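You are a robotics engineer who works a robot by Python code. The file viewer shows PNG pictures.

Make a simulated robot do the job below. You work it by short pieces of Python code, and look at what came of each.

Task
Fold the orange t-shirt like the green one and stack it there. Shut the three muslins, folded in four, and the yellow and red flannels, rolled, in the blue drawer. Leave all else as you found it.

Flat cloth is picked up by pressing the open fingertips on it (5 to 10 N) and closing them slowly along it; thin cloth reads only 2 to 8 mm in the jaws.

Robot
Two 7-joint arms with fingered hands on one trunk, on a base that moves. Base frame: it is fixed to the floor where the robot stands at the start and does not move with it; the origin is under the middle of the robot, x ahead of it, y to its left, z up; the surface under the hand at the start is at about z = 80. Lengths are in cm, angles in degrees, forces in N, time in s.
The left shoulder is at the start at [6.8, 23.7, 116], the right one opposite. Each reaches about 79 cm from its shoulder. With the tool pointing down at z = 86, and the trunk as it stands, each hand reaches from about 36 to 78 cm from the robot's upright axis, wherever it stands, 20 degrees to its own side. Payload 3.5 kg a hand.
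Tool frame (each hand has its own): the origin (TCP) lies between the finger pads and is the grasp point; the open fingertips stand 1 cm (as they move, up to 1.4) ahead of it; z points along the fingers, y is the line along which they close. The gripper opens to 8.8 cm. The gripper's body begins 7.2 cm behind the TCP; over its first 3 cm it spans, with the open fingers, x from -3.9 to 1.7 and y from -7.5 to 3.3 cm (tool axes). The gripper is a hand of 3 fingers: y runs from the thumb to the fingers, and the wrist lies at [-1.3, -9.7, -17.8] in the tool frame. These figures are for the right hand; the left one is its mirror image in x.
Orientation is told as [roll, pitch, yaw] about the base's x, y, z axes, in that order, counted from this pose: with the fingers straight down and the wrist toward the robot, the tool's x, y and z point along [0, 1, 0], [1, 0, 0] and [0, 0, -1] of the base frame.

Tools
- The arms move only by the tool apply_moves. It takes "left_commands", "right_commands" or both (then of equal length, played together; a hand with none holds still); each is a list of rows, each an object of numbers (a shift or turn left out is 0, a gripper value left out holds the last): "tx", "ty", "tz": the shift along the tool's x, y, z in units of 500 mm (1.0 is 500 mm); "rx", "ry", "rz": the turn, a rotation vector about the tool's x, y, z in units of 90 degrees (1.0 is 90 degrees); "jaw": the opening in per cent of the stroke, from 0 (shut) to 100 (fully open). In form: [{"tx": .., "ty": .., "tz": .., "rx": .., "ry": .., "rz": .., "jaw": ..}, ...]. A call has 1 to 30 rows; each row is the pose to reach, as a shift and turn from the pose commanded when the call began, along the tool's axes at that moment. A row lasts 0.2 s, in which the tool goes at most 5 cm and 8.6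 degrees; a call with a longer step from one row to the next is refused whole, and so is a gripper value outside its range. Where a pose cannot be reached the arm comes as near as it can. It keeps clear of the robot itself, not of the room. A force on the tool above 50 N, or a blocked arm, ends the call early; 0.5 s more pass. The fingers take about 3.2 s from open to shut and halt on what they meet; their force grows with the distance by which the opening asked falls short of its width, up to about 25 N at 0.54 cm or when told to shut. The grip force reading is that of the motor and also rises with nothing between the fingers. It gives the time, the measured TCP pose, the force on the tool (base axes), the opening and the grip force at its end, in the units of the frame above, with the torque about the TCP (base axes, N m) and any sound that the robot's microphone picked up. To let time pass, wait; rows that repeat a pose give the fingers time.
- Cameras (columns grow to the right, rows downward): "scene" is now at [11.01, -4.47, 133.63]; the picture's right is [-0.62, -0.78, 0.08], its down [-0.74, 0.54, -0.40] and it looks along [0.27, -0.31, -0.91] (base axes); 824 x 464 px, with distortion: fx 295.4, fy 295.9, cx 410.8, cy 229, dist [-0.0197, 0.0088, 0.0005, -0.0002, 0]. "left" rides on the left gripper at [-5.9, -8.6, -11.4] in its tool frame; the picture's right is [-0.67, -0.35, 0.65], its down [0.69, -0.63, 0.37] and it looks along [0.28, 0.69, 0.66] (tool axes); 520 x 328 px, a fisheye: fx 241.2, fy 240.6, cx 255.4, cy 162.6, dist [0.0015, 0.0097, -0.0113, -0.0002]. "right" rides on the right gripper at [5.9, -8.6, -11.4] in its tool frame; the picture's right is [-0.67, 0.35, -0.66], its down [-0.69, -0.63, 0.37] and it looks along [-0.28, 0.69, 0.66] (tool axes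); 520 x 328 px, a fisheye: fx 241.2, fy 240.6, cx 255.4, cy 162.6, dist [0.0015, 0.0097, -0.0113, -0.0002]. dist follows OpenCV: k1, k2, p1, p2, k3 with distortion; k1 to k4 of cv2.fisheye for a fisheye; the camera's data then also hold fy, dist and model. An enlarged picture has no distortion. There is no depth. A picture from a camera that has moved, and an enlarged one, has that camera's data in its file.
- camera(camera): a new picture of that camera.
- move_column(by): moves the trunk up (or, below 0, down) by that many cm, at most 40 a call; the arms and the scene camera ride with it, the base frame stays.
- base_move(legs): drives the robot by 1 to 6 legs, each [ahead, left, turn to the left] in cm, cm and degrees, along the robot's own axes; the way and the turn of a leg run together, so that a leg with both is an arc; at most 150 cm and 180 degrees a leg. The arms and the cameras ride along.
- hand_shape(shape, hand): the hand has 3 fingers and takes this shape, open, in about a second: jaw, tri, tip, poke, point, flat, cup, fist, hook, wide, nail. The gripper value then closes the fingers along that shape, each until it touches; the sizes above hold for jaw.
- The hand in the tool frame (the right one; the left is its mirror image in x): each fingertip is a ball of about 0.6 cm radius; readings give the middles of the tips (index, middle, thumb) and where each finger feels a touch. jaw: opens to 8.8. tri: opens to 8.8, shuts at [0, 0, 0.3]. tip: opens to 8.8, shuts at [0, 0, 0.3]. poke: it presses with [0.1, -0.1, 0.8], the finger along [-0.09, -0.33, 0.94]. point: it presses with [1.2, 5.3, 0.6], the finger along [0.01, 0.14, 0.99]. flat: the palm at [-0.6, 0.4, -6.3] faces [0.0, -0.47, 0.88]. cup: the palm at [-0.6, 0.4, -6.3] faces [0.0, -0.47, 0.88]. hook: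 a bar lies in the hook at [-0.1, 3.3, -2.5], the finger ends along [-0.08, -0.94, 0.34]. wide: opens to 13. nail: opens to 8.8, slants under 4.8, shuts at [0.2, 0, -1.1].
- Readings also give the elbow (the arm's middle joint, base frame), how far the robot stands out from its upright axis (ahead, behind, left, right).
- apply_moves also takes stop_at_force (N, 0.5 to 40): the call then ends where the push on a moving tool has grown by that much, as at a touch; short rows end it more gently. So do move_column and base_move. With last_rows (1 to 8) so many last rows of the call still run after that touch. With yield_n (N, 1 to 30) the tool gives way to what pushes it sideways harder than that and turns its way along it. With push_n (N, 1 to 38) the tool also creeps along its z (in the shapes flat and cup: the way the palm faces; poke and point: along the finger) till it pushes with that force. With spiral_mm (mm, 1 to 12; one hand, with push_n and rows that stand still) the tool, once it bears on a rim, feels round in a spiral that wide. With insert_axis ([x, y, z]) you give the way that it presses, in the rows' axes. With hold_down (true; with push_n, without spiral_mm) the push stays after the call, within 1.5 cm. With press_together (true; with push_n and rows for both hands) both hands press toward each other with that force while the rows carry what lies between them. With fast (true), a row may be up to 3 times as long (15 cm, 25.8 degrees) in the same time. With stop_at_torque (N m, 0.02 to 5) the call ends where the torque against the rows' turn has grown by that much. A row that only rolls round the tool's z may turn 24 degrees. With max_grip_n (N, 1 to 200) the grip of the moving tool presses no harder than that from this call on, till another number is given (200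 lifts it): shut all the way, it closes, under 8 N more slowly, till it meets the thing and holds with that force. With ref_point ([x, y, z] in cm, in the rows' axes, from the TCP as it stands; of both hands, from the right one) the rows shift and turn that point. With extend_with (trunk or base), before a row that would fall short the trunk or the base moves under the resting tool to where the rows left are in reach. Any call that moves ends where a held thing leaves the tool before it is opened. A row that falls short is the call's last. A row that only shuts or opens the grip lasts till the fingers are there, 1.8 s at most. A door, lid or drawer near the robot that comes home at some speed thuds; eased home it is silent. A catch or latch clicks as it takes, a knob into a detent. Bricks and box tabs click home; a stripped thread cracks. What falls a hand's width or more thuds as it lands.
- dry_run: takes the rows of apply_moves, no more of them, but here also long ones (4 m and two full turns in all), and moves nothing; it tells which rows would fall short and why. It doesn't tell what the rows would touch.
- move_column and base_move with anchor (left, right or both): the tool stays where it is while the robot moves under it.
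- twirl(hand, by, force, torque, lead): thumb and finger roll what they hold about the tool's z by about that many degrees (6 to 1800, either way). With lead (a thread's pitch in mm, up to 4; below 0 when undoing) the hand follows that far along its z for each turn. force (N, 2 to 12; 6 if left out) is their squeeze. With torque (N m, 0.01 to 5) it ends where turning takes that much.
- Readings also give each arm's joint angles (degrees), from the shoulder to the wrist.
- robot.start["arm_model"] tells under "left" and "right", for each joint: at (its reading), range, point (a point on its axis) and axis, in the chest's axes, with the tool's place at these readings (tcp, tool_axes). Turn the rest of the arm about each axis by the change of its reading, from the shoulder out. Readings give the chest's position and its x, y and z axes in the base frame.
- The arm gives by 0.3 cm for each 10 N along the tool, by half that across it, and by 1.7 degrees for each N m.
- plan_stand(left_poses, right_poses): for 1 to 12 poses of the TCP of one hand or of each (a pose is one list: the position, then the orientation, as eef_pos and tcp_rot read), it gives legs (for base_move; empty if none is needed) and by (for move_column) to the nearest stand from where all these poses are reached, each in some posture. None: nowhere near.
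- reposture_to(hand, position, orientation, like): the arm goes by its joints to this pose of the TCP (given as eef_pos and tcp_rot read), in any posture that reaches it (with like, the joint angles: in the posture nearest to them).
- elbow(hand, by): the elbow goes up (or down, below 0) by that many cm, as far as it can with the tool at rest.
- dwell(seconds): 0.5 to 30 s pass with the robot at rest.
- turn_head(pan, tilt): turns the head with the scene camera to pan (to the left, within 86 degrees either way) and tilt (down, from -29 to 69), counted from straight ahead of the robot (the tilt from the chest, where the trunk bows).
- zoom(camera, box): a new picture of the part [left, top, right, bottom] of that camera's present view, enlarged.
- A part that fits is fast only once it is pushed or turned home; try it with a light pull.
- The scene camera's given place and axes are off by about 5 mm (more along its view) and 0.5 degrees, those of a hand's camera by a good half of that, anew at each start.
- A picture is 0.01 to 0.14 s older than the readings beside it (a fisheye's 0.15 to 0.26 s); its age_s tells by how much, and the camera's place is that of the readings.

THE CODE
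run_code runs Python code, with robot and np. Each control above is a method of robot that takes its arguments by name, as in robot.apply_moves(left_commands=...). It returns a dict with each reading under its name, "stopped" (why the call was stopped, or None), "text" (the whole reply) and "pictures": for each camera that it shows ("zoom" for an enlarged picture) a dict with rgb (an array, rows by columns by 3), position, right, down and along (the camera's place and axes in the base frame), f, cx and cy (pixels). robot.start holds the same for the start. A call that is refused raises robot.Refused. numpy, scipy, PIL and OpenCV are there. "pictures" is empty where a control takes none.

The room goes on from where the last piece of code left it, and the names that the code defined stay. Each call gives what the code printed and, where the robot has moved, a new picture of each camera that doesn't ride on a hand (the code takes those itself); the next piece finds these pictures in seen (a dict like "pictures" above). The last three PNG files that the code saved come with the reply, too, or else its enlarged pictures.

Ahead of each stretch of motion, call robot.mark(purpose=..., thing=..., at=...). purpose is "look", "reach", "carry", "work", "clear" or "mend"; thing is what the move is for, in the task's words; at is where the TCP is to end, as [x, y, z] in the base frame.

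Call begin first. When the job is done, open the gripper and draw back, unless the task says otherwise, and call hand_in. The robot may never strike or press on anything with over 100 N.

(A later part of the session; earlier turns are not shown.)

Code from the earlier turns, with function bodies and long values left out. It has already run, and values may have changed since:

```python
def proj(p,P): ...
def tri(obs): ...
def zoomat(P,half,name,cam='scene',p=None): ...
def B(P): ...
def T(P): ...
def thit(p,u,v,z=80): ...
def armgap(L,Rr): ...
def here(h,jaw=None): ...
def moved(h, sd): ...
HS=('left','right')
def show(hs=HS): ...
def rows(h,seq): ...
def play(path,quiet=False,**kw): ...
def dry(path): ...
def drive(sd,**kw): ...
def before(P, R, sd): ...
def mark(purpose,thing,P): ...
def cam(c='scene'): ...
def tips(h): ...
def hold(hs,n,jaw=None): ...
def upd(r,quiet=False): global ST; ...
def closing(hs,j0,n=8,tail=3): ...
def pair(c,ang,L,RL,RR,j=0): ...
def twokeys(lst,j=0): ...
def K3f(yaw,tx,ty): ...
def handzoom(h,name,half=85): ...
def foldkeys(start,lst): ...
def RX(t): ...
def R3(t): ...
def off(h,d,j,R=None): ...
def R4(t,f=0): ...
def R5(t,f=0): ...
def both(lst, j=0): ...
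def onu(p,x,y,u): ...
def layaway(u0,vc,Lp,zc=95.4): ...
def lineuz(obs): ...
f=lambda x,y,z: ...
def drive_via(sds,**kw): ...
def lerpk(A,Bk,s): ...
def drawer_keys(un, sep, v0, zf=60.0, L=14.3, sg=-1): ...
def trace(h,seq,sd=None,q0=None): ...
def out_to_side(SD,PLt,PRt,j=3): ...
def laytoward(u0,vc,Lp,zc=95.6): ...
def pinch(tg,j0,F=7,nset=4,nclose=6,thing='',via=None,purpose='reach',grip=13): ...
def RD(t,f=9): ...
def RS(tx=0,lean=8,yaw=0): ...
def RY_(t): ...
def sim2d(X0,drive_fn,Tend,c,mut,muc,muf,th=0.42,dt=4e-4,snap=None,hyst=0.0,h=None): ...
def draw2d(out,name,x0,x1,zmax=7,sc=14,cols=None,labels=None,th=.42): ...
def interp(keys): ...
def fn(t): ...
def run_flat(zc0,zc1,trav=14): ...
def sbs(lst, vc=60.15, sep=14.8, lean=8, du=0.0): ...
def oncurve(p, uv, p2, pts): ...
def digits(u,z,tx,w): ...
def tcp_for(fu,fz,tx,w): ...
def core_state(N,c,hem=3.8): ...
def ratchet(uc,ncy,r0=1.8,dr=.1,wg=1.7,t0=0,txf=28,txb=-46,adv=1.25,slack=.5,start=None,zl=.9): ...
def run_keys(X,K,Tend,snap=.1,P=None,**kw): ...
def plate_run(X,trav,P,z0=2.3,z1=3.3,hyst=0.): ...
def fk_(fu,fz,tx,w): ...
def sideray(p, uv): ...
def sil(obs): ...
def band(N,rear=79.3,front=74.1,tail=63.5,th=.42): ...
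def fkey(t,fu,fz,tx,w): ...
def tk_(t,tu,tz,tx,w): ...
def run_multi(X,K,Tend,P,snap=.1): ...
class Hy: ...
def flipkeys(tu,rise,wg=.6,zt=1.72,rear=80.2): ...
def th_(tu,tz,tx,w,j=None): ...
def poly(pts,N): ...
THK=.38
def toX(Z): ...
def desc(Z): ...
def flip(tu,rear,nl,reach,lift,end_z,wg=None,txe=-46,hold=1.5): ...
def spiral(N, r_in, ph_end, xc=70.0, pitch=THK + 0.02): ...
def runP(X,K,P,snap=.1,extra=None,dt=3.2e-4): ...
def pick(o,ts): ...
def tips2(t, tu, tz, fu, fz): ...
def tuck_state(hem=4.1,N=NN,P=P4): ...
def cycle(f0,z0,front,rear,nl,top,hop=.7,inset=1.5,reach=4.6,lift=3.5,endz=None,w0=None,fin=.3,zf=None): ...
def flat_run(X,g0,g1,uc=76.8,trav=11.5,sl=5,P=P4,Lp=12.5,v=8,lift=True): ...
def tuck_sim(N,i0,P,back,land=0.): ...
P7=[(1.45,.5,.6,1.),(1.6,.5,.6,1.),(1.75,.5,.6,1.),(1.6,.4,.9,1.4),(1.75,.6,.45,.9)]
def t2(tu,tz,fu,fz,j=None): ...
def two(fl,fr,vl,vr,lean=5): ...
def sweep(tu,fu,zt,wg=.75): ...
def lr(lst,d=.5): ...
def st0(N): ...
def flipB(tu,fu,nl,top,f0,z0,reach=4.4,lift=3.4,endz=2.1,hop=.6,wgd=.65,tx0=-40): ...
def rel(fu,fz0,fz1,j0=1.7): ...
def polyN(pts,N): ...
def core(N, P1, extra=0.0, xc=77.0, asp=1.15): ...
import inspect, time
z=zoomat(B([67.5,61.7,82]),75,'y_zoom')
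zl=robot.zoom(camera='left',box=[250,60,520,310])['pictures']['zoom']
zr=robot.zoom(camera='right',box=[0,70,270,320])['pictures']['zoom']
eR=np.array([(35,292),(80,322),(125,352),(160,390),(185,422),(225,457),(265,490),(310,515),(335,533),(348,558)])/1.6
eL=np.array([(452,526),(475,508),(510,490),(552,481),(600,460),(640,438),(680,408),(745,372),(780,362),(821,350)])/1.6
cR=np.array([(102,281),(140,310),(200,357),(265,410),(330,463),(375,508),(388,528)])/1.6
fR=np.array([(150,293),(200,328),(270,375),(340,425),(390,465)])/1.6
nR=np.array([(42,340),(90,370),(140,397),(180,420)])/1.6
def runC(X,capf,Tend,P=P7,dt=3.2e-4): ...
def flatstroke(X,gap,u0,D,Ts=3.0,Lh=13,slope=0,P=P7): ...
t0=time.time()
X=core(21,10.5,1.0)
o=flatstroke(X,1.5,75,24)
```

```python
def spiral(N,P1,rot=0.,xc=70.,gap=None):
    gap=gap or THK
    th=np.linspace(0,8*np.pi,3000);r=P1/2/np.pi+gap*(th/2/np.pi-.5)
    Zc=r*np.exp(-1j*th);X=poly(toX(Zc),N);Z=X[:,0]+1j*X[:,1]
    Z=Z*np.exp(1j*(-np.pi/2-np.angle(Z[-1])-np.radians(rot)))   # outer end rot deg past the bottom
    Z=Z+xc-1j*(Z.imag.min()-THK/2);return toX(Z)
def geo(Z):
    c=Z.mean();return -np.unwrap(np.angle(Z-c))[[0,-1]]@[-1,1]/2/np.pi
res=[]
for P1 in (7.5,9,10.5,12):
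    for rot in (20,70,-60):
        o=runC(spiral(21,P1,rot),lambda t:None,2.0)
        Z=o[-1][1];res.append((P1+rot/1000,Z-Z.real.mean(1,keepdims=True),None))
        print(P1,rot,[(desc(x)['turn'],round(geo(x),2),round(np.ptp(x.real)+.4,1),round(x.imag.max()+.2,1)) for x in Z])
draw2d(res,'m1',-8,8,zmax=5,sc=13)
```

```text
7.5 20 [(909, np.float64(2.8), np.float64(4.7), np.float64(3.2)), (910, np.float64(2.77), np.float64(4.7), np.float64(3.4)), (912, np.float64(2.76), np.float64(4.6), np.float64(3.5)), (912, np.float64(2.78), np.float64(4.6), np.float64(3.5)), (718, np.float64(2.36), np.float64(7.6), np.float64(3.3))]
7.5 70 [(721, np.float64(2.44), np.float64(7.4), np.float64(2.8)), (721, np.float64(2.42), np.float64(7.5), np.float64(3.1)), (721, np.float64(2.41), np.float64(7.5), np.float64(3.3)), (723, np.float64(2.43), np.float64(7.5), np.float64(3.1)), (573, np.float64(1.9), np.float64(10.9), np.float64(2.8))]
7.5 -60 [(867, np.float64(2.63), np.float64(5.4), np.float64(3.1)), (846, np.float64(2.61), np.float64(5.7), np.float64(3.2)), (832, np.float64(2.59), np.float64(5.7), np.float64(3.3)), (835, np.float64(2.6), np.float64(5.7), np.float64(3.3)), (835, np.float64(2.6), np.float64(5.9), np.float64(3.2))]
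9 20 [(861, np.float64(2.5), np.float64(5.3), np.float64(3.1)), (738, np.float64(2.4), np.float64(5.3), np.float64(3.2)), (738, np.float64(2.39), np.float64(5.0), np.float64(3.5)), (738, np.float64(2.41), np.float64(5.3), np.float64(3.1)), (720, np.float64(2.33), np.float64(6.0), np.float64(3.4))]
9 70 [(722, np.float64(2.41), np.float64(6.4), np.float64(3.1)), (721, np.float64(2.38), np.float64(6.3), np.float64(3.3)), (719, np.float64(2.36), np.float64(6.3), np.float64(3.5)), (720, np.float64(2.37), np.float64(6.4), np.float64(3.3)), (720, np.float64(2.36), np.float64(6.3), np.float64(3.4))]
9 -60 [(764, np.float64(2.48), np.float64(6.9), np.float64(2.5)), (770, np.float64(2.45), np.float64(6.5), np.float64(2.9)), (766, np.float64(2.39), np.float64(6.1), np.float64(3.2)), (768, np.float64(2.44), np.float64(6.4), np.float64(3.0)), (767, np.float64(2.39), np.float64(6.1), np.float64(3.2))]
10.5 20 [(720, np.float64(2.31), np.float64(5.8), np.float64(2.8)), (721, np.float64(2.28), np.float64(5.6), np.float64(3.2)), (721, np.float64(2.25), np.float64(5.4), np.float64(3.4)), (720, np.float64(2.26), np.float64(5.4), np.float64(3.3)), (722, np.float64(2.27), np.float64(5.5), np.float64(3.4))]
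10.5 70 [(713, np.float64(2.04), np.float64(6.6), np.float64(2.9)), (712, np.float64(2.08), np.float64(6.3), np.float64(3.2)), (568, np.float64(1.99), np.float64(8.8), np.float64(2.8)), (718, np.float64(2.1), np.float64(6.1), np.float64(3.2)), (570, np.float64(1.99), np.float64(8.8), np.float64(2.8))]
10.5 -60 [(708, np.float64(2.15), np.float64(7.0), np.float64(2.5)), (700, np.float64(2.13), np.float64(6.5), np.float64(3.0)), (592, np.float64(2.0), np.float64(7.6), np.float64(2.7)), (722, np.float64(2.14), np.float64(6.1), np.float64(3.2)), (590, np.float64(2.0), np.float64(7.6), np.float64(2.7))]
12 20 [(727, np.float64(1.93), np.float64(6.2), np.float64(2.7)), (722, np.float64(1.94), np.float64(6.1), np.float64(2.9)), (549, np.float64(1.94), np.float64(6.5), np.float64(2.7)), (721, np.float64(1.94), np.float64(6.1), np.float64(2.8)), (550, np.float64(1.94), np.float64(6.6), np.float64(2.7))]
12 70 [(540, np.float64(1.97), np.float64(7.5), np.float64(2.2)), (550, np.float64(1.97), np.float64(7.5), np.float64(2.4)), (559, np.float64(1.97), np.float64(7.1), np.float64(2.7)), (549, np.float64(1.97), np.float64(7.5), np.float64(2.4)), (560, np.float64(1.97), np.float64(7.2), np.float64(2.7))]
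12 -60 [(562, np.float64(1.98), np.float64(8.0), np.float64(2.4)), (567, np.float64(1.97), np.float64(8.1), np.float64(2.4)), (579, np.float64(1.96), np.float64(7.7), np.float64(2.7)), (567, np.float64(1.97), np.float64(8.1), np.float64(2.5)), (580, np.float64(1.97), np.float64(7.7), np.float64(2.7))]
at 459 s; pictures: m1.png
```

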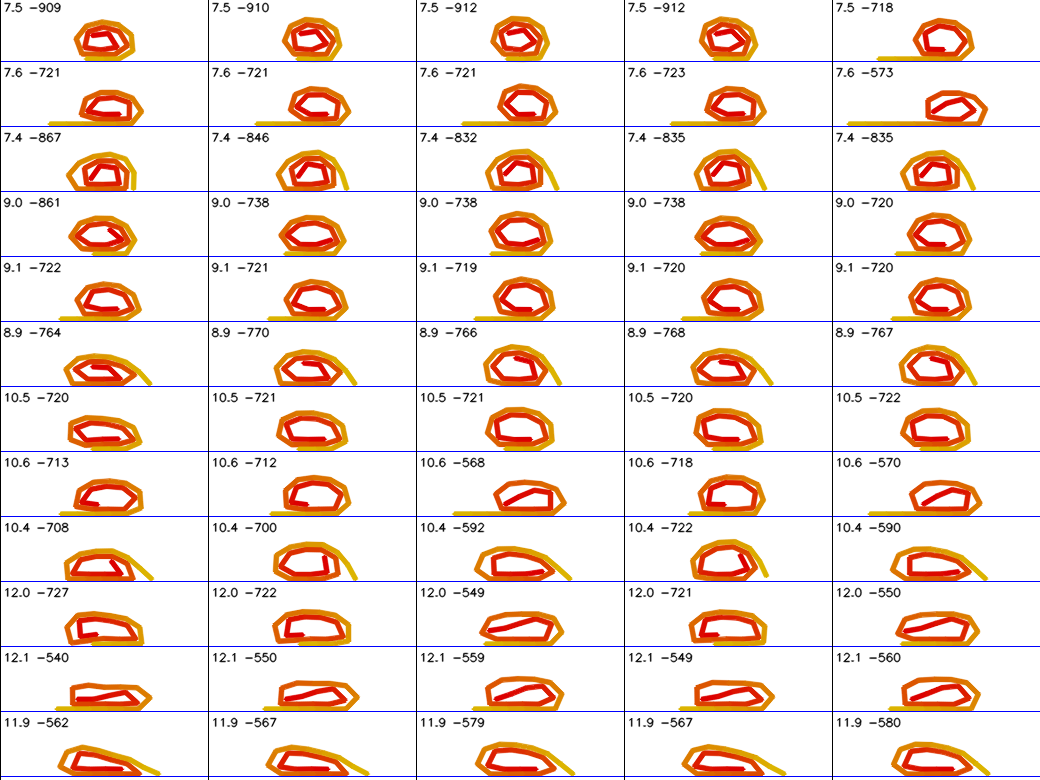

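```python
def start_ridge(N,leg,out,tu,tz,tx,w,tail_end=None):
    # ridge in the jaws; hem on the thumb side sticks out by 'out'; the long side trails toward -u
    _,u,z,_,_=tk_(0,tu,tz,tx,w);D=digits(u,z,tx,w);th,fi=D[3,0],D[0,0];m=(th+fi)/2;y=(fi-th)/abs(fi-th);zt=-1j*y
    pts=[m-y*.19+zt*out,m-y*.19,m-y*.3-zt*(leg-.6),m-zt*(leg-.2),m+y*.3-zt*(leg-.6),m+y*.19,m+y*.19+zt*(out+.3)]
    e=pts[-1];pts+=[e+zt*.5-y*.5,complex(e.real-1.5,max(.2,e.imag-1.5)),complex(e.real-4,.19),complex(e.real-40,.19)]
    return poly(toX(np.array(pts)),N)
class Seq:
    def __init__(s,k): s.K=[k];s.t=0;s.marks=[0]
    def th(s,dt,tu,tz,tx,w,m=True):
        s.t+=dt;s.K.append(tk_(s.t,tu,tz,tx,w));m and s.marks.append(s.t);return s
    def tp(s,dt,tu,tz,fu,fz,m=True):
        s.t+=dt;s.K.append(tips2(s.t,tu,tz,fu,fz));m and s.marks.append(s.t);return s
    def line(s,dt,a,b,n=4,m=True):
        for i in range(1,n+1): s.tp(dt/n,*(np.array(a)+(np.array(b)-np.array(a))*i/n),m=(m and i==n))
        return s
    def last(s):
        D=digits(*s.K[-1][1:]);return np.array([D[3,0].real,D[3,0].imag,D[0,0].real,D[0,0].imag])
    def to(s,dt,tu=None,tz=None,fu=None,fz=None,n=4,m=True):
        a=s.last();b=[x if x is not None else y for x,y in zip((tu,tz,fu,fz),a)];return s.line(dt,a,b,n,m)
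    def wait(s,dt,m=True):
        s.t+=dt;s.K.append((s.t,*s.K[-1][1:]));m and s.marks.append(s.t);return s
def step1(N,leg,out,w=.62):
    S=Seq(tk_(0,0,4,-44,w));X=start_ridge(N,leg,out,0,4,-44,w)
    S.th(.6,4,3,-44,w).th(.5,2.5,2,-46,w).th(.5,1.2,1.0,-46,w)
    return X,S
X,S=step1(21,1.9,1.3)
S.to(.5,tu=0.0,fz=1.66).to(.7,tu=-2.5).to(.8,tz=3.2).to(.6,tu=-0.0,tz=2.9).to(.5,tu=0.4,tz=1.66).wait(.2,False)
o=runP(X,S.K,P7);draw2d(pick(o,S.marks),'m1',-10,10,zmax=6,sc=14)
print(np.round(S.K,1))
```

```text
[[  0.    0.5   4.8 -44.    0.6]
 [  0.6   4.5   3.8 -44.    0.6]
 [  1.1   2.9   2.9 -46.    0.6]
 [  1.6   1.6   1.9 -46.    0.6]
 [  1.7   1.5   1.8 -36.1   0.7]
 [  1.8   1.4   1.7 -27.7   0.9]
 [  2.    1.3   1.7 -20.7   1.1]
 [  2.1   1.2   1.6 -15.    1.4]
 [  2.3   0.9   1.6 -11.8   2. ]
 [  2.4   0.6   1.6  -9.8   2.6]
 [  2.6   0.3   1.5  -8.4   3.2]
 [  2.8  -0.    1.5  -7.4   3.8]
 [  3.   -0.    1.8  -0.6   3.8]
 [  3.2   0.    2.1   5.7   3.8]
 [  3.4   0.    2.3  11.9   3.9]
 [  3.6   0.1   2.6  17.8   4. ]
 [  3.8   0.4   2.6  19.8   3.4]
 [  3.9   0.7   2.5  21.9   2.8]
 [  4.    1.    2.5  24.6   2.2]
 [  4.2   1.4   2.5  28.6   1.6]
 [  4.3   1.4   2.3  24.    1.4]
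 [  4.4   1.4   2.2  18.1   1.2]
 [  4.6   1.4   2.   11.2   1. ]
 [  4.7   1.4   1.9   3.3   0.9]
 [  4.9   1.4   1.9   3.3   0.9]]
at 459 s; pictures: m1.png
```

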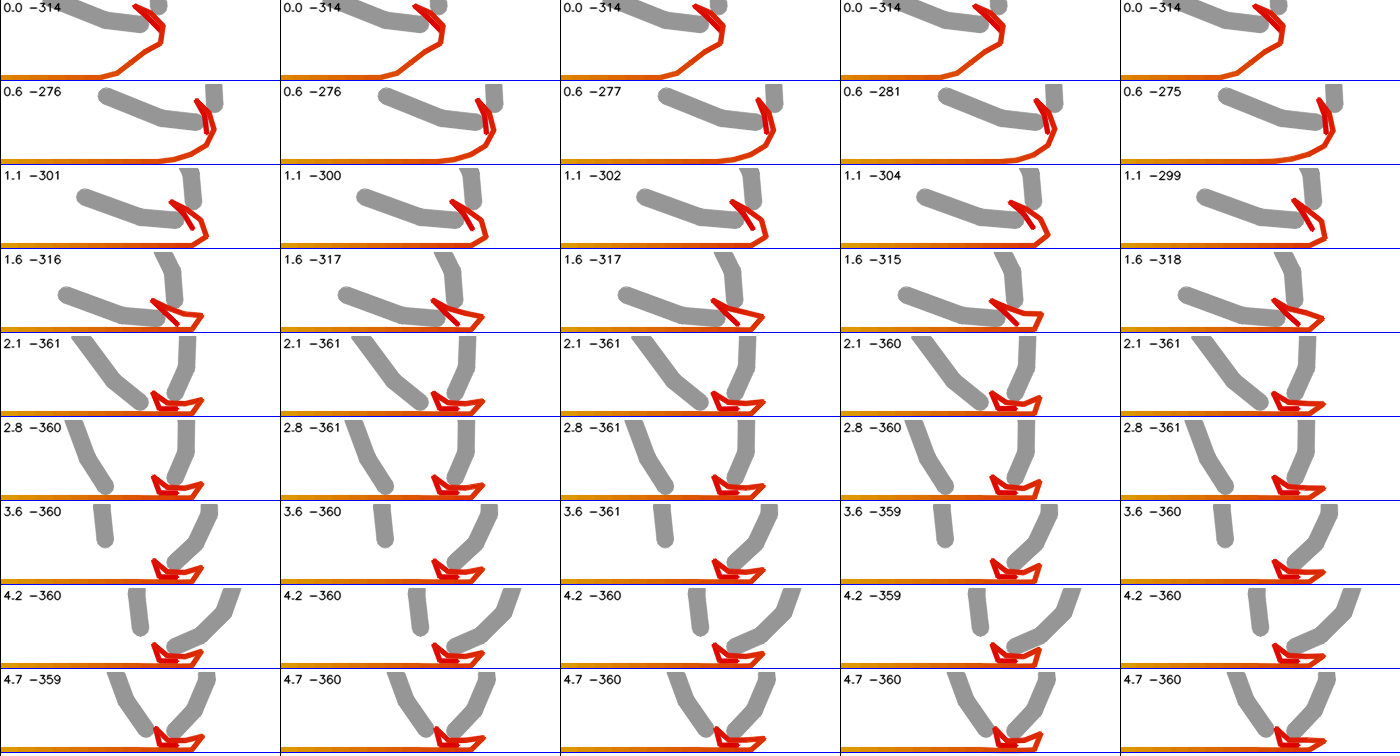

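```python
def perim(Z):
    # length from the hem tip along the cloth to the point of the next layer nearest to the tip
    s=np.r_[0,np.cumsum(abs(np.diff(Z)))];ss=np.linspace(0,s[-1],500);C=np.interp(ss,s,Z.real)+1j*np.interp(ss,s,Z.imag)
    d=abs(C-Z[0]);d[ss<6]=99;d[ss>17]=99;return round(ss[np.argmin(d)],1)
fr=[]
for N in (21,):
  for leg,out,back in ((1.9,1.9,2.8),(1.9,1.9,2.0),(2.4,2.0,3.2),(2.4,2.0,2.2),(2.4,2.6,3.8),(2.4,2.6,2.8),(2.4,3.2,3.4)):
    w=.62;S=Seq(tk_(0,0,5,-44,w));X=start_ridge(N,leg,out,0,5,-44,w)
    S.th(.7,4,out+.9,-44,w).th(.5,4-back*.5,1.0+out*.55,-46,w).th(.5,4-back,1.0,-46,w)
    a=S.last();S.to(.5,tu=a[0]-1.2,fz=1.66).to(.7,tu=a[0]-3.5).to(.8,tz=4,fz=4.7).wait(1.2)
    o=runP(X,S.K,P7);Z=o[-1][1];print(leg,out,back,[(desc(x)['turn'],perim(x)) for x in Z])
    fr+=pick(o,[S.marks[3],S.marks[-1]])
draw2d(fr,'m1',-8,12,zmax=4.6,sc=14)
```

```text
1.9 1.9 2.8 [(359, np.float64(6.6)), (0, np.float64(6.0)), (0, np.float64(6.0)), (0, np.float64(6.0)), (0, np.float64(6.0))]
1.9 1.9 2.0 [(359, np.float64(6.5)), (0, np.float64(6.0)), (0, np.float64(6.0)), (0, np.float64(6.0)), (0, np.float64(6.0))]
2.4 2.0 3.2 [(360, np.float64(10.3)), (360, np.float64(10.4)), (196, np.float64(10.4)), (361, np.float64(10.4)), (359, np.float64(12.3))]
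2.4 2.0 2.2 [(360, np.float64(9.4)), (193, np.float64(9.5)), (359, np.float64(9.8)), (194, np.float64(9.3)), (190, np.float64(11.0))]
2.4 2.6 3.8 [(361, np.float64(9.1)), (201, np.float64(8.8)), (359, np.float64(9.1)), (195, np.float64(9.6)), (359, np.float64(8.9))]
2.4 2.6 2.8 [(359, np.float64(9.0)), (199, np.float64(8.8)), (359, np.float64(9.0)), (202, np.float64(8.7)), (359, np.float64(9.0))]
2.4 3.2 3.4 [(360, np.float64(11.5)), (360, np.float64(11.5)), (360, np.float64(11.7)), (360, np.float64(11.7)), (361, np.float64(11.8))]
at 459 s; pictures: m1.png
```

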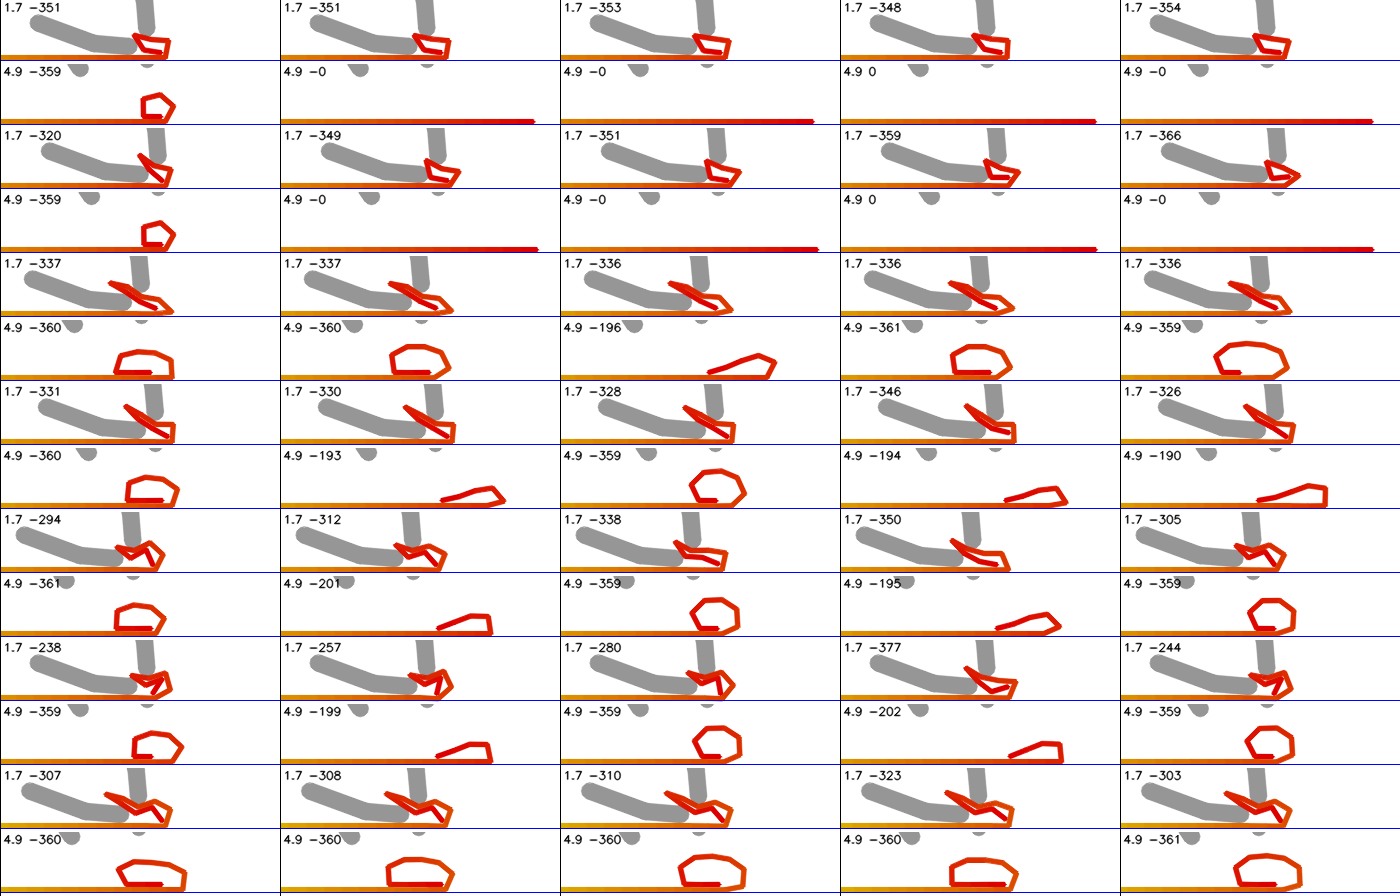

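```python
def runG(X,S,P=P7,dt=3.2e-4):
    K=S.K;Tend=K[-1][0];k=interp(K);c_,mt,mc,mf=[np.array(a,float) for a in zip(*P)]
    tt=np.arange(0,Tend+.03,.01);C=np.array([digits(*k(t)) for t in tt])
    G=np.zeros((len(tt),1,2),complex);G[:,0,0]=30j;G[:,0,1]=31j
    for (t0,t1) in getattr(S,'ghost',[]):
        g=digits(*k(t0))[0,0]
        for i,t in enumerate(tt):
            if t0-.3<=t<=t1+.5:
                up=max(0,t0-t)*12+max(0,t-t1)*8;G[i,0]=[g+1j*up,g+1j*(up+1)]
    C=np.concatenate([C,G],1)
    def fn(t):
        a=t/.01;i=int(a)
        if abs(C[i+1,-1,0]-C[i,-1,0])>3: return C[i],None
        return C[i]+(C[i+1]-C[i])*(a-i),None
    return sim2d(X,fn,Tend,c_,mt,mc,mf,snap=.02,th=THK,dt=dt)
def zp(n): return n*.38+.6-.1
def seq1(N,leg,out,back):
    w=.45;S=Seq(tk_(0,0,5,-44,w));X=start_ridge(N,leg,out,0,5,-44,w);S.ghost=[]
    S.th(.7,4,out+.9,-44,w,False).th(.5,4-back*.5,1.0+out*.55,-46,w,False).th(.5,4-back,1.0,-46,w)
    return X,S
def pin_(S,n,w=3.6,df=0):
    a=S.last();S.to(.5,tu=a[0]-1.2,fz=zp(n),fu=a[2]+df,m=False).to(.6,tu=a[2]+df-w-1.2,tz=zp(n)-.3);return a[2]+df
def hop_(S,n,tu,fu):
    t0=S.t;a=S.last();S.tp(.25,a[0],a[1]+2.2,a[2],a[3]+1.8,False).tp(.3,tu,zp(n)+2,fu,2.8,False).tp(.35,tu,zp(n),fu,.65);S.ghost.append((t0,S.t))
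def flip_(S,n,w,lift,fwd):
    a=S.last();tu,zt=a[0],a[1]
    S.to(.5,fu=tu+3.0,m=False).to(.5,fu=tu+w+1.25,fz=zt+.2,m=False).th(.15,tu,zt,-9,w)
    S.th(.5,tu+.3,lift,-28,w).th(.5,tu-fwd*.4,(lift+1.6)/2,-46,w,False).th(.4,tu-fwd,1.0,-46,w)
X,S=seq1(26,1.9,2.1,2.4)
f=pin_(S,3);hop_(S,3,f-.6,f+4.2);flip_(S,3,.8,3.0,2.2)
f=pin_(S,4);hop_(S,4,f-.8,f+4.4);flip_(S,4,1.05,3.2,2.4)
f=pin_(S,5);S.to(.8,tz=5,fz=5.3,m=False).wait(1.0)
t0=time.time();o=runG(X,S);print(time.time()-t0);draw2d(pick(o,S.marks),'m1',-12,9,zmax=5,sc=13)
print([(desc(x)['turn'],perim(x),round(geo(x),2)) for x in o[-1][1]])
```

```text
10.13200306892395
[(201, np.float64(8.0), np.float64(0.5)), (202, np.float64(8.9), np.float64(0.5)), (361, np.float64(10.6), np.float64(0.49)), (200, np.float64(9.5), np.float64(0.5)), (203, np.float64(9.6), np.float64(0.5))]
at 459 s; pictures: m1.png
```

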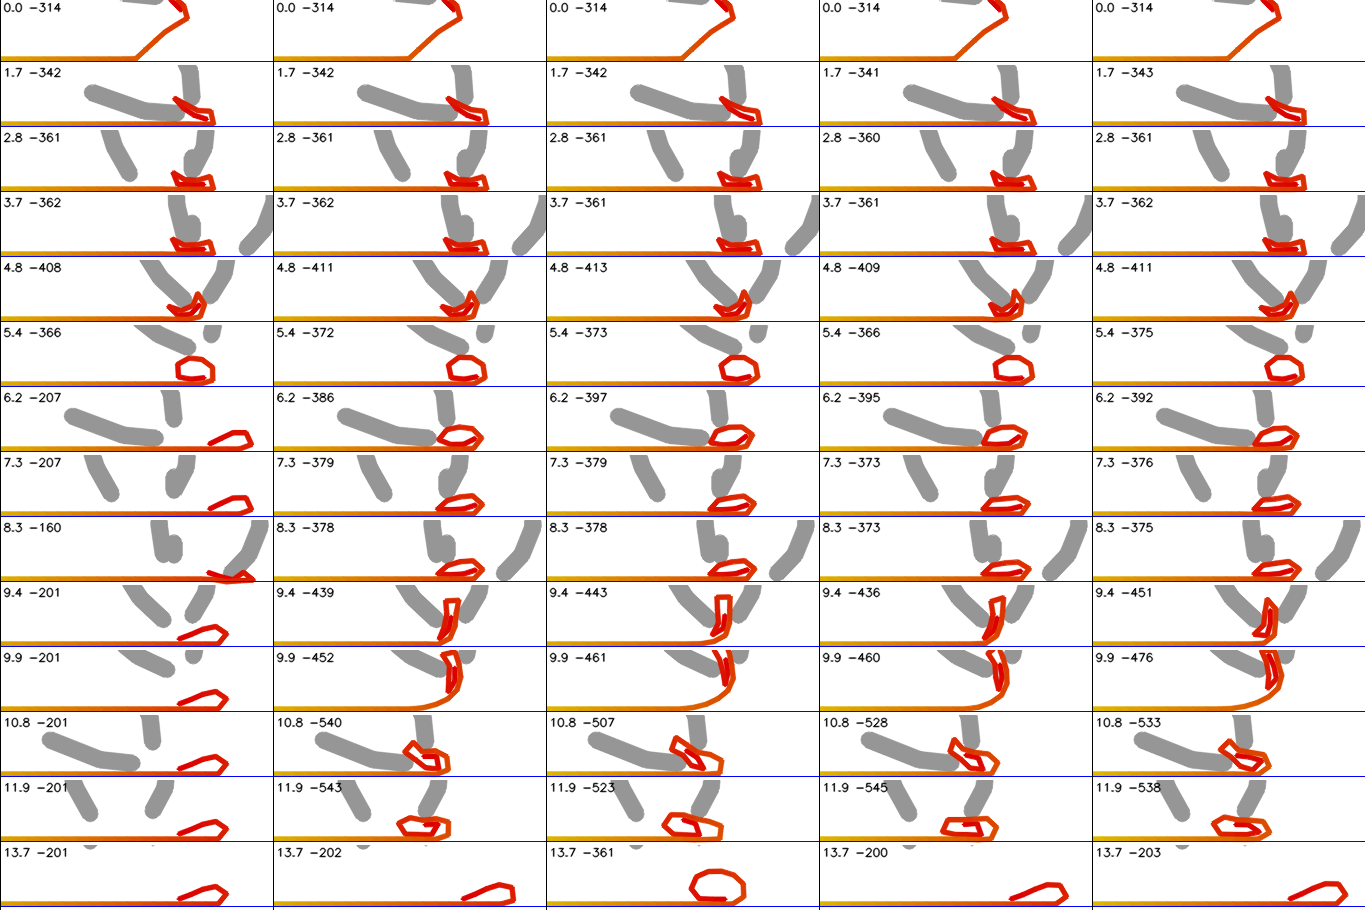

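```python
def hop2(S,tu,tz,fu):
    t0=S.t;a=S.last();S.tp(.25,a[0]+.3,a[1]+1.6,a[2],a[3]+1.8,False).tp(.3,tu,tz+1.5,fu,2.9,False).tp(.35,tu,tz,fu,.65);S.ghost.append((t0,S.t))
def flip2(S,w,zt,lift,fwd):
    a=S.last();tu=a[0]
    S.to(.6,fu=tu+2.9,m=False).to(.45,tz=zt,fu=tu+w+1.25,fz=zt+.2,m=False).th(.15,tu,zt,-9,w)
    S.th(.5,tu+.3,lift,-28,w,False).th(.5,tu-fwd*.3,(lift+1.4)/2,-46,w,False).th(.4,tu-fwd,1.0,-46,w)
def full(N=26,leg=1.9,out=2.1,back=2.4,d1=-1.7,tz1=2.0,fw1=1.2,d2=-2.8,tz2=2.2,fw2=1.4,name='m1'):
    X,S=seq1(N,leg,out,back)
    f=pin_(S,3);hop2(S,f+d1,tz1,f+3.6);flip2(S,.7,tz1,2.9,fw1)
    f=pin_(S,3.7);hop2(S,f+d2,tz2,f+3.6);flip2(S,1.0,tz2,3.1,fw2)
    f=pin_(S,4.7);S.to(.8,tz=5,fz=5.3,m=False).wait(1.0)
    o=runG(X,S)
    if name: draw2d(pick(o,S.marks[1:]),name,-12,9,zmax=5,sc=13)
    print([(desc(x)['turn'],float(perim(x)),float(round(geo(x),2))) for x in o[-1][1]]);return o,S
o,S=full()
```

```text
[(361, 9.6, 0.49), (200, 9.4, 0.5), (359, 11.4, 0.48), (358, 10.2, 0.49), (202, 10.0, 0.5)]
at 459 s; pictures: m1.png
```

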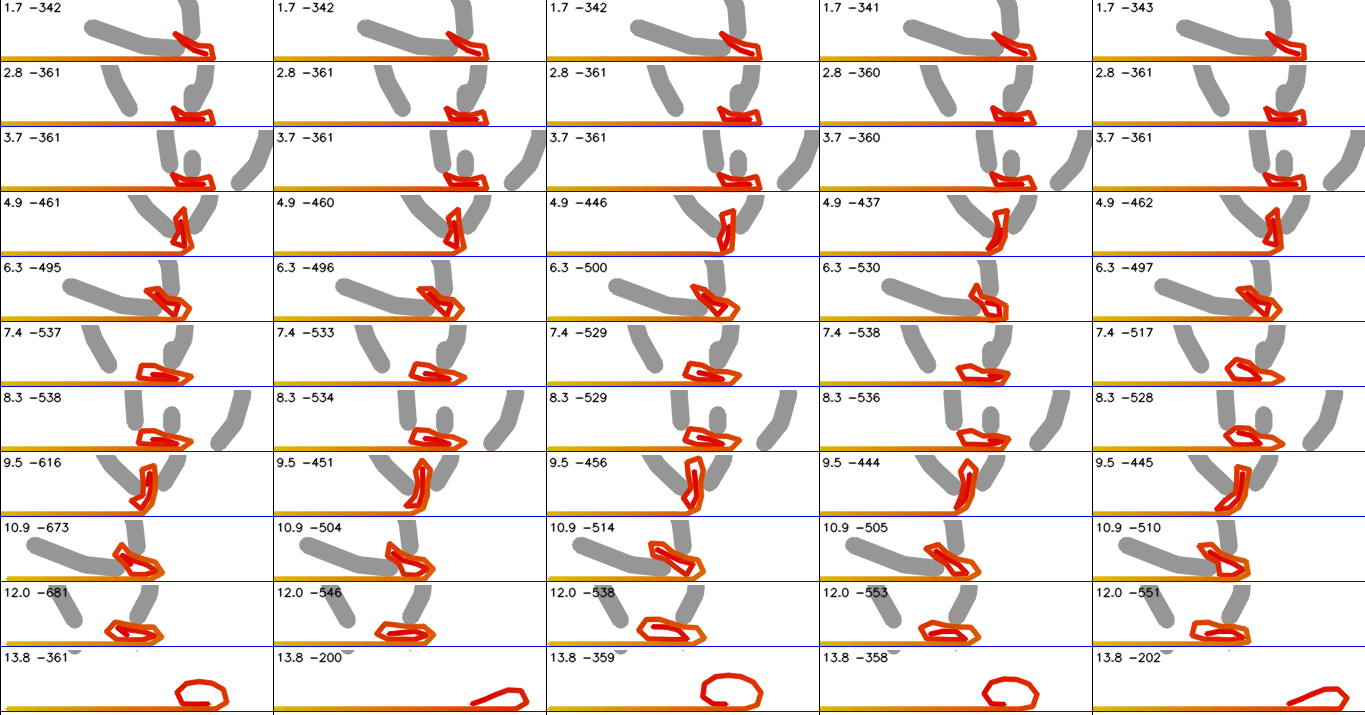

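```python
def coreState(N,leg,out,back,P=P7):
    X,S=seq1(N,leg,out,back);f=pin_(S,3);S.to(1.0,tz=4,fz=4.7).wait(.8)
    o=runG(X,S,P);return o,S
for N,leg,out,back in ((26,2.1,2.6,2.6),(26,2.1,2.9,2.9),(26,2.1,3.2,3.2),(26,2.1,2.9,3.6),(18,2.1,2.9,2.9),(21,2.1,2.9,2.9)):
    o,S=coreState(N,leg,out,back);print(N,leg,out,back,[(desc(x)['turn'],float(perim(x))) for x in o[-1][1]],desc(o[-1][1][1]))
    fr=(fr if (N,out,back)!=(26,2.6,2.6) else [])+pick(o,[S.marks[1],S.marks[-1]])
draw2d(fr,'m1',-12,9,zmax=4.6,sc=13)
```

```text
26 2.1 2.6 2.6 [(361, 9.9), (346, 10.0), (361, 9.9), (359, 10.1), (363, 9.8)] {'turn': 346, 'front': np.float64(1.8), 'rear': np.float64(6.1), 'top': np.float64(2.8), 'tail': np.float64(-11.8)}
26 2.1 2.9 2.9 [(361, 9.3), (361, 9.4), (208, 9.1), (358, 9.5), (194, 9.9)] {'turn': 361, 'front': np.float64(1.2), 'rear': np.float64(5.2), 'top': np.float64(2.7), 'tail': np.float64(-11.7)}
26 2.1 3.2 3.2 [(360, 11.6), (360, 11.6), (361, 11.7), (360, 11.7), (361, 11.6)] {'turn': 360, 'front': np.float64(-0.4), 'rear': np.float64(4.9), 'top': np.float64(2.6), 'tail': np.float64(-10.0)}
26 2.1 2.9 3.6 [(360, 10.0), (359, 10.0), (361, 10.1), (359, 10.2), (361, 10.4)] {'turn': 359, 'front': np.float64(1.5), 'rear': np.float64(5.9), 'top': np.float64(2.7), 'tail': np.float64(-11.7)}
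18 2.1 2.9 2.9 [(360, 9.9), (360, 10.7), (360, 10.7), (360, 10.7), (360, 11.5)] {'turn': 360, 'front': np.float64(0.8), 'rear': np.float64(5.8), 'top': np.float64(2.4), 'tail': np.float64(-10.4)}
21 2.1 2.9 2.9 [(361, 9.0), (280, 9.0), (359, 9.0), (297, 9.3), (211, 8.2)] {'turn': 280, 'front': np.float64(3.4), 'rear': np.float64(6.8), 'top': np.float64(2.9), 'tail': np.float64(-12.2)}
at 459 s; pictures: m1.png
```

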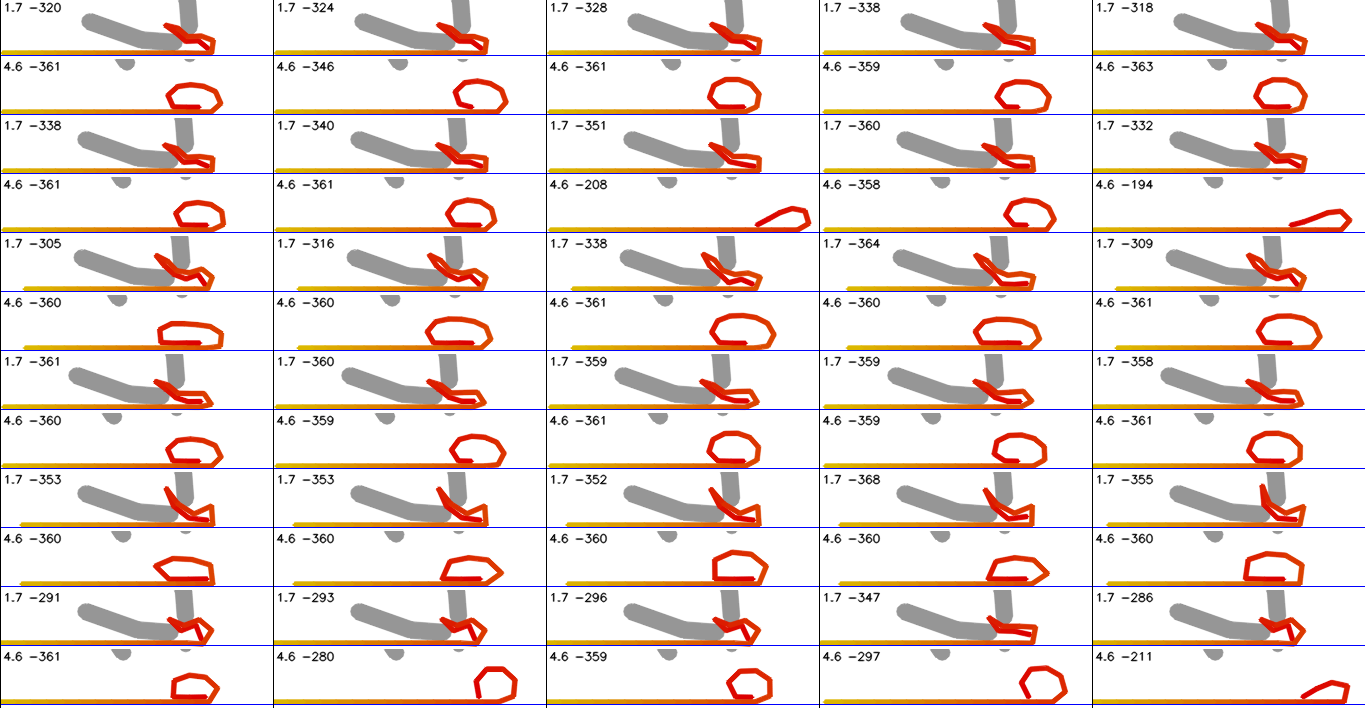

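```python
def settled(N,P1,extra=.6,P=P7):
    X=core(N,P1,extra,xc=0.,asp=1.9);Z=X[:,0]+1j*X[:,1]
    o=runC(X,lambda t:None,1.5,P);Z=o[-1][1];Z=Z-Z[:,-1:].real   # tail edge at 0
    print([(desc(x),float(perim(x))) for x in Z[[0,1,2]]]);return np.stack([Z.real,Z.imag],-1)
XC=settled(26,10.8,1.2)
def wrap(X,e=.7,D=4.2,uend=2.2,zend=3.8,txe=25,R=None,wop=4.5):
    Z=X[1,:,0]+1j*X[1,:,1];fr_=desc(Z)['front']
    S=Seq(tips2(0,e,1.6,e+D,1.6));S.ghost=[]
    S.tp(.3,e,.85,e+D,.85,False);m=e+D/2;S.to(1.0,tu=m-.85,fu=m+.85)
    sh=-(D/2-.85);f=fr_+sh;t0=m-.85;L=f+1.0-t0       # free length to the tangent point
    print('front',round(f,1),'L',round(L,1))
    S.th(.4,t0+1.2,3.6,0,.5,False).th(.4,t0+3.6,6.0,4,.5).th(.4,f-1.2,7.0,10,.5).th(.4,f+1.6,6.2,18,.5).th(.5,f+uend+1,zend,txe,.5)
    a=S.last();S.tp(1.3,a[0],a[1],a[0]+wop+1.2,a[1]-.8);S.to(.6,tz=8,fz=7.2,m=False).wait(.7)
    return S
S=wrap(XC);o=runG(XC,S);draw2d(pick(o,S.marks),'m1',-1,21,zmax=9,sc=12)
print([(desc(x)['turn'],float(perim(x)),float(round(geo(x),2))) for x in o[-1][1]])
```

```text
[({'turn': 361, 'front': np.float64(11.2), 'rear': np.float64(16.2), 'top': np.float64(2.3), 'tail': np.float64(0.0)}, 11.3), ({'turn': 360, 'front': np.float64(9.9), 'rear': np.float64(15.0), 'top': np.float64(2.6), 'tail': np.float64(0.0)}, 11.3), ({'turn': 359, 'front': np.float64(11.7), 'rear': np.float64(16.5), 'top': np.float64(3.0), 'tail': np.float64(0.0)}, 11.3)]
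front 8.6 L 7.7
[(180, 11.0, 0.51), (360, 11.3, 0.49), (194, 10.9, 0.5), (360, 11.3, 0.49), (193, 11.0, 0.5)]
at 459 s; pictures: m1.png
```

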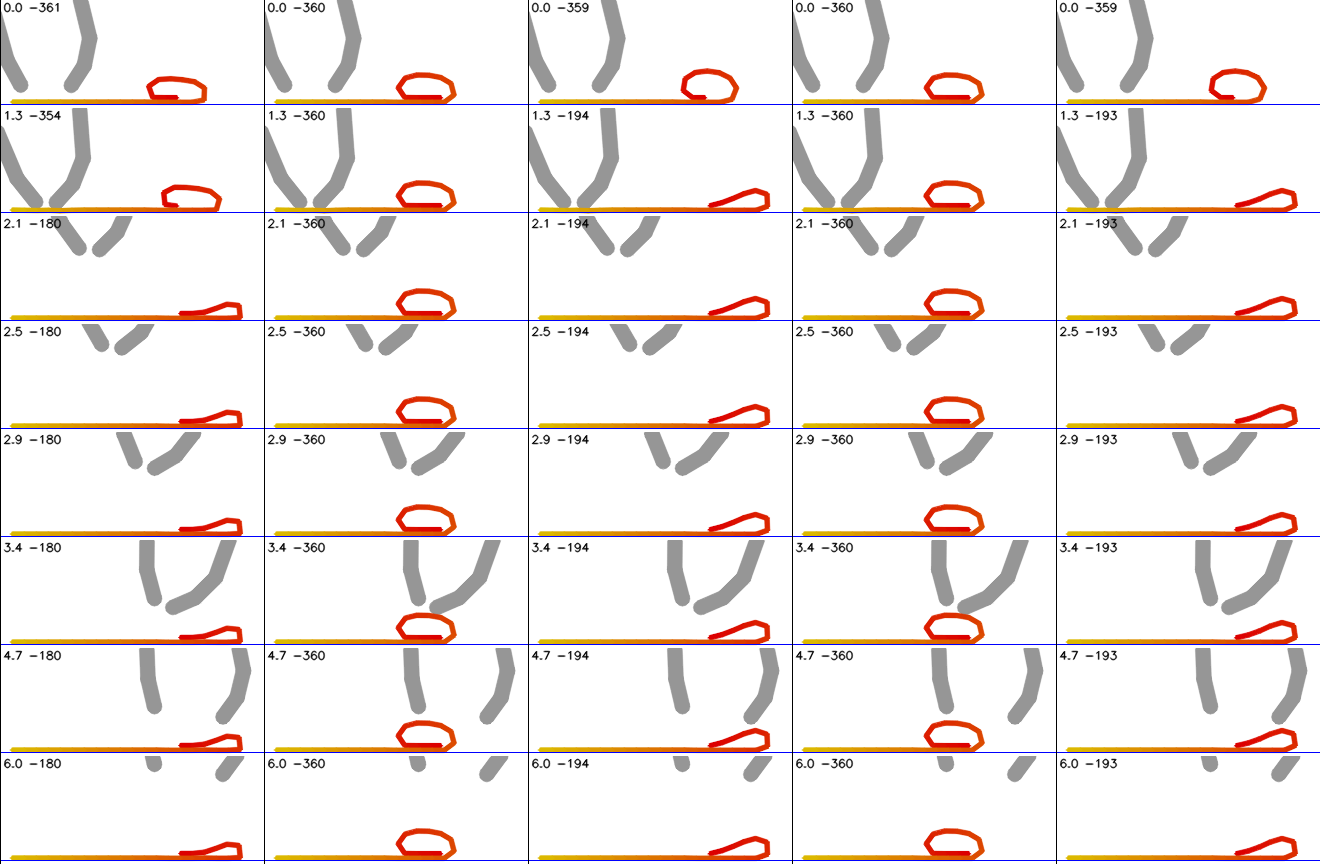

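```python
def runX(X,S,static,P=P7,dt=3.2e-4):
    K=S.K;Tend=K[-1][0];k=interp(K);c_,mt,mc,mf=[np.array(a,float) for a in zip(*P)]
    tt=np.arange(0,Tend+.03,.01);C=np.array([np.r_[digits(*k(t)),static] for t in tt])
    def fn(t):
        a=t/.01;i=int(a);return C[i]+(C[i+1]-C[i])*(a-i),None
    return sim2d(X,fn,Tend,c_,mt,mc,mf,snap=.02,th=THK,dt=dt)
P8=[(1.45,.5,.6,.8),(1.6,.5,.6,.8),(1.75,.5,.6,.8),(1.6,.4,.9,1.0),(1.75,.6,.45,.7)]
fr=[]
for P1 in (9,10,11):
  for du in (None,.3,1.0,1.7):
    X=core(31,P1,1.2,xc=0.,asp=1.7);Z=X[:,0]+1j*X[:,1]
    ch=np.array([[complex(50,5),complex(51,5)]]) if du is None else np.array([[complex(du+.55,-.22),complex(du+9,-.22)]])
    o=runC(X,lambda t:ch,3.0,P8,dt=2.5e-4);print(P1,du,[(desc(x)['turn'],float(perim(x))) for x in o[-1][1]]);fr.append(o[-1])
draw2d(fr,'m1',-8,10,zmax=4.2,sc=14)
```

```text
9 None [(194, 8.8), (203, 8.9), (210, 8.8), (204, 8.8), (210, 8.9)]
9 0.3 [(387, 8.9), (389, 8.8), (389, 8.9), (388, 8.9), (389, 8.8)]
9 1.0 [(380, 8.8), (380, 8.8), (380, 8.9), (380, 8.8), (380, 8.9)]
9 1.7 [(362, 9.0), (362, 9.1), (361, 9.1), (362, 9.1), (361, 9.1)]
10 None [(360, 10.3), (192, 9.9), (361, 10.3), (191, 9.9), (361, 10.3)]
10 0.3 [(378, 9.8), (380, 9.8), (384, 9.8), (380, 9.8), (384, 9.8)]
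10 1.0 [(377, 9.8), (376, 9.8), (376, 9.8), (376, 9.8), (376, 9.8)]
10 1.7 [(360, 10.3), (361, 10.3), (363, 10.3), (361, 10.3), (363, 10.2)]
11 None [(360, 11.2), (360, 11.2), (194, 10.8), (360, 11.2), (192, 11.0)]
11 0.3 [(385, 11.1), (387, 11.0), (387, 11.0), (387, 11.1), (387, 10.7)]
11 1.0 [(377, 11.0), (376, 11.0), (376, 11.0), (376, 11.0), (376, 11.0)]
11 1.7 [(365, 11.2), (365, 11.2), (365, 11.2), (364, 11.2), (365, 11.2)]
at 459 s; pictures: m1.png
```

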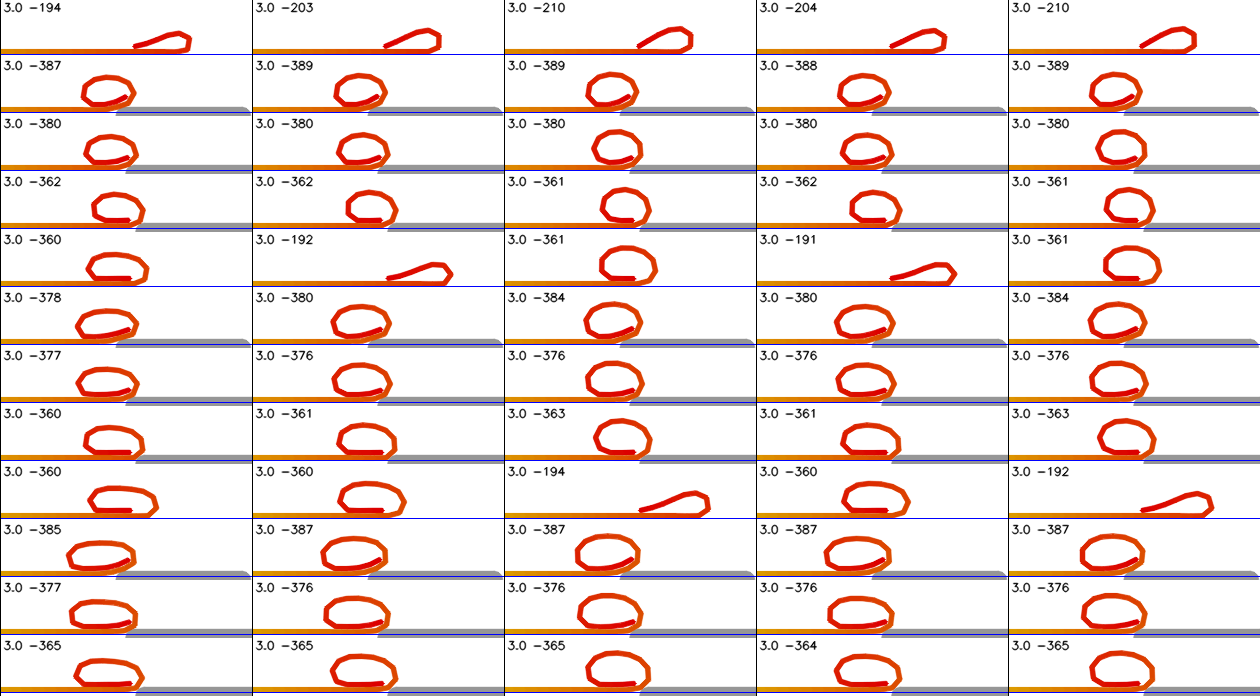

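```python
def chocked(N,P1,du=1.0):
    X=core(N,P1,1.2,xc=0.,asp=1.7);ch=np.array([[complex(du+.55,-.22),complex(du+14,-.22)]])
    o=runC(X,lambda t:ch,1.5,P8,dt=2.5e-4);Z=o[-1][1];sh=Z[1,-1].real
    Z=Z-sh;print(desc(Z[1]),perim(Z[1]),'chock',round(du-sh,1));return np.stack([Z.real,Z.imag],-1),ch-sh
def wrap(X,e=.7,D=4.2,uend=2.8,zend=3.7,txe=20,wop=4.5,k=1.0):
    X=X.copy();Z=X[1,:,0]+1j*X[1,:,1];f=desc(Z)['front']
    m=e+D/2;X[...,1]+=np.where((X[...,1]<.3)&(abs(X[...,0]-m)<1.6),.35*np.cos((X[...,0]-m)/1.6*np.pi/2)**2,0)
    S=Seq(tips2(0,e,.88,e+D,.88));S.ghost=[]
    S.tp(.08,e+.3,.88,e+D,.88,False).to(.8,tu=e+D-1.65)
    t0=e+D-1.65;L=f+1.3-t0;print('front',f,'L',round(L,1))
    c0=f+1.3
    S.th(.4,t0+.9,3.4,0,.45,False).th(.4,c0-.62*L*k,.80*L*k,4,.45).th(.4,c0-.25*L*k,.88*L*k,8,.45).th(.4,c0+.12*L*k,.76*L*k,14,.45).th(.5,f+uend,zend,txe,.45)
    a=S.last();S.tp(1.3,a[0],a[1],a[0]+wop+1.2,a[1]-.5);S.to(.6,tz=8,fz=7.5,m=False).wait(.9)
    return X,S
XC,ch=chocked(26,9.7)
X,S=wrap(XC,uend=3.6);o=runX(X,S,ch,P7);draw2d(pick(o,S.marks),'m1',-1,23,zmax=10,sc=11)
print([(desc(x)['turn'],float(perim(x)),float(round(geo(x),2))) for x in o[-1][1]])
```

```text
{'turn': 376, 'front': np.float64(11.9), 'rear': np.float64(16.0), 'top': np.float64(2.8), 'tail': np.float64(0.0)} 9.6 chock 14.9
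front 11.9 L 10.0
[(376, 9.6, 0.5), (376, 9.6, 0.5), (376, 9.6, 0.5), (376, 9.6, 0.5), (377, 9.6, 0.5)]
at 459 s; pictures: m1.png
```

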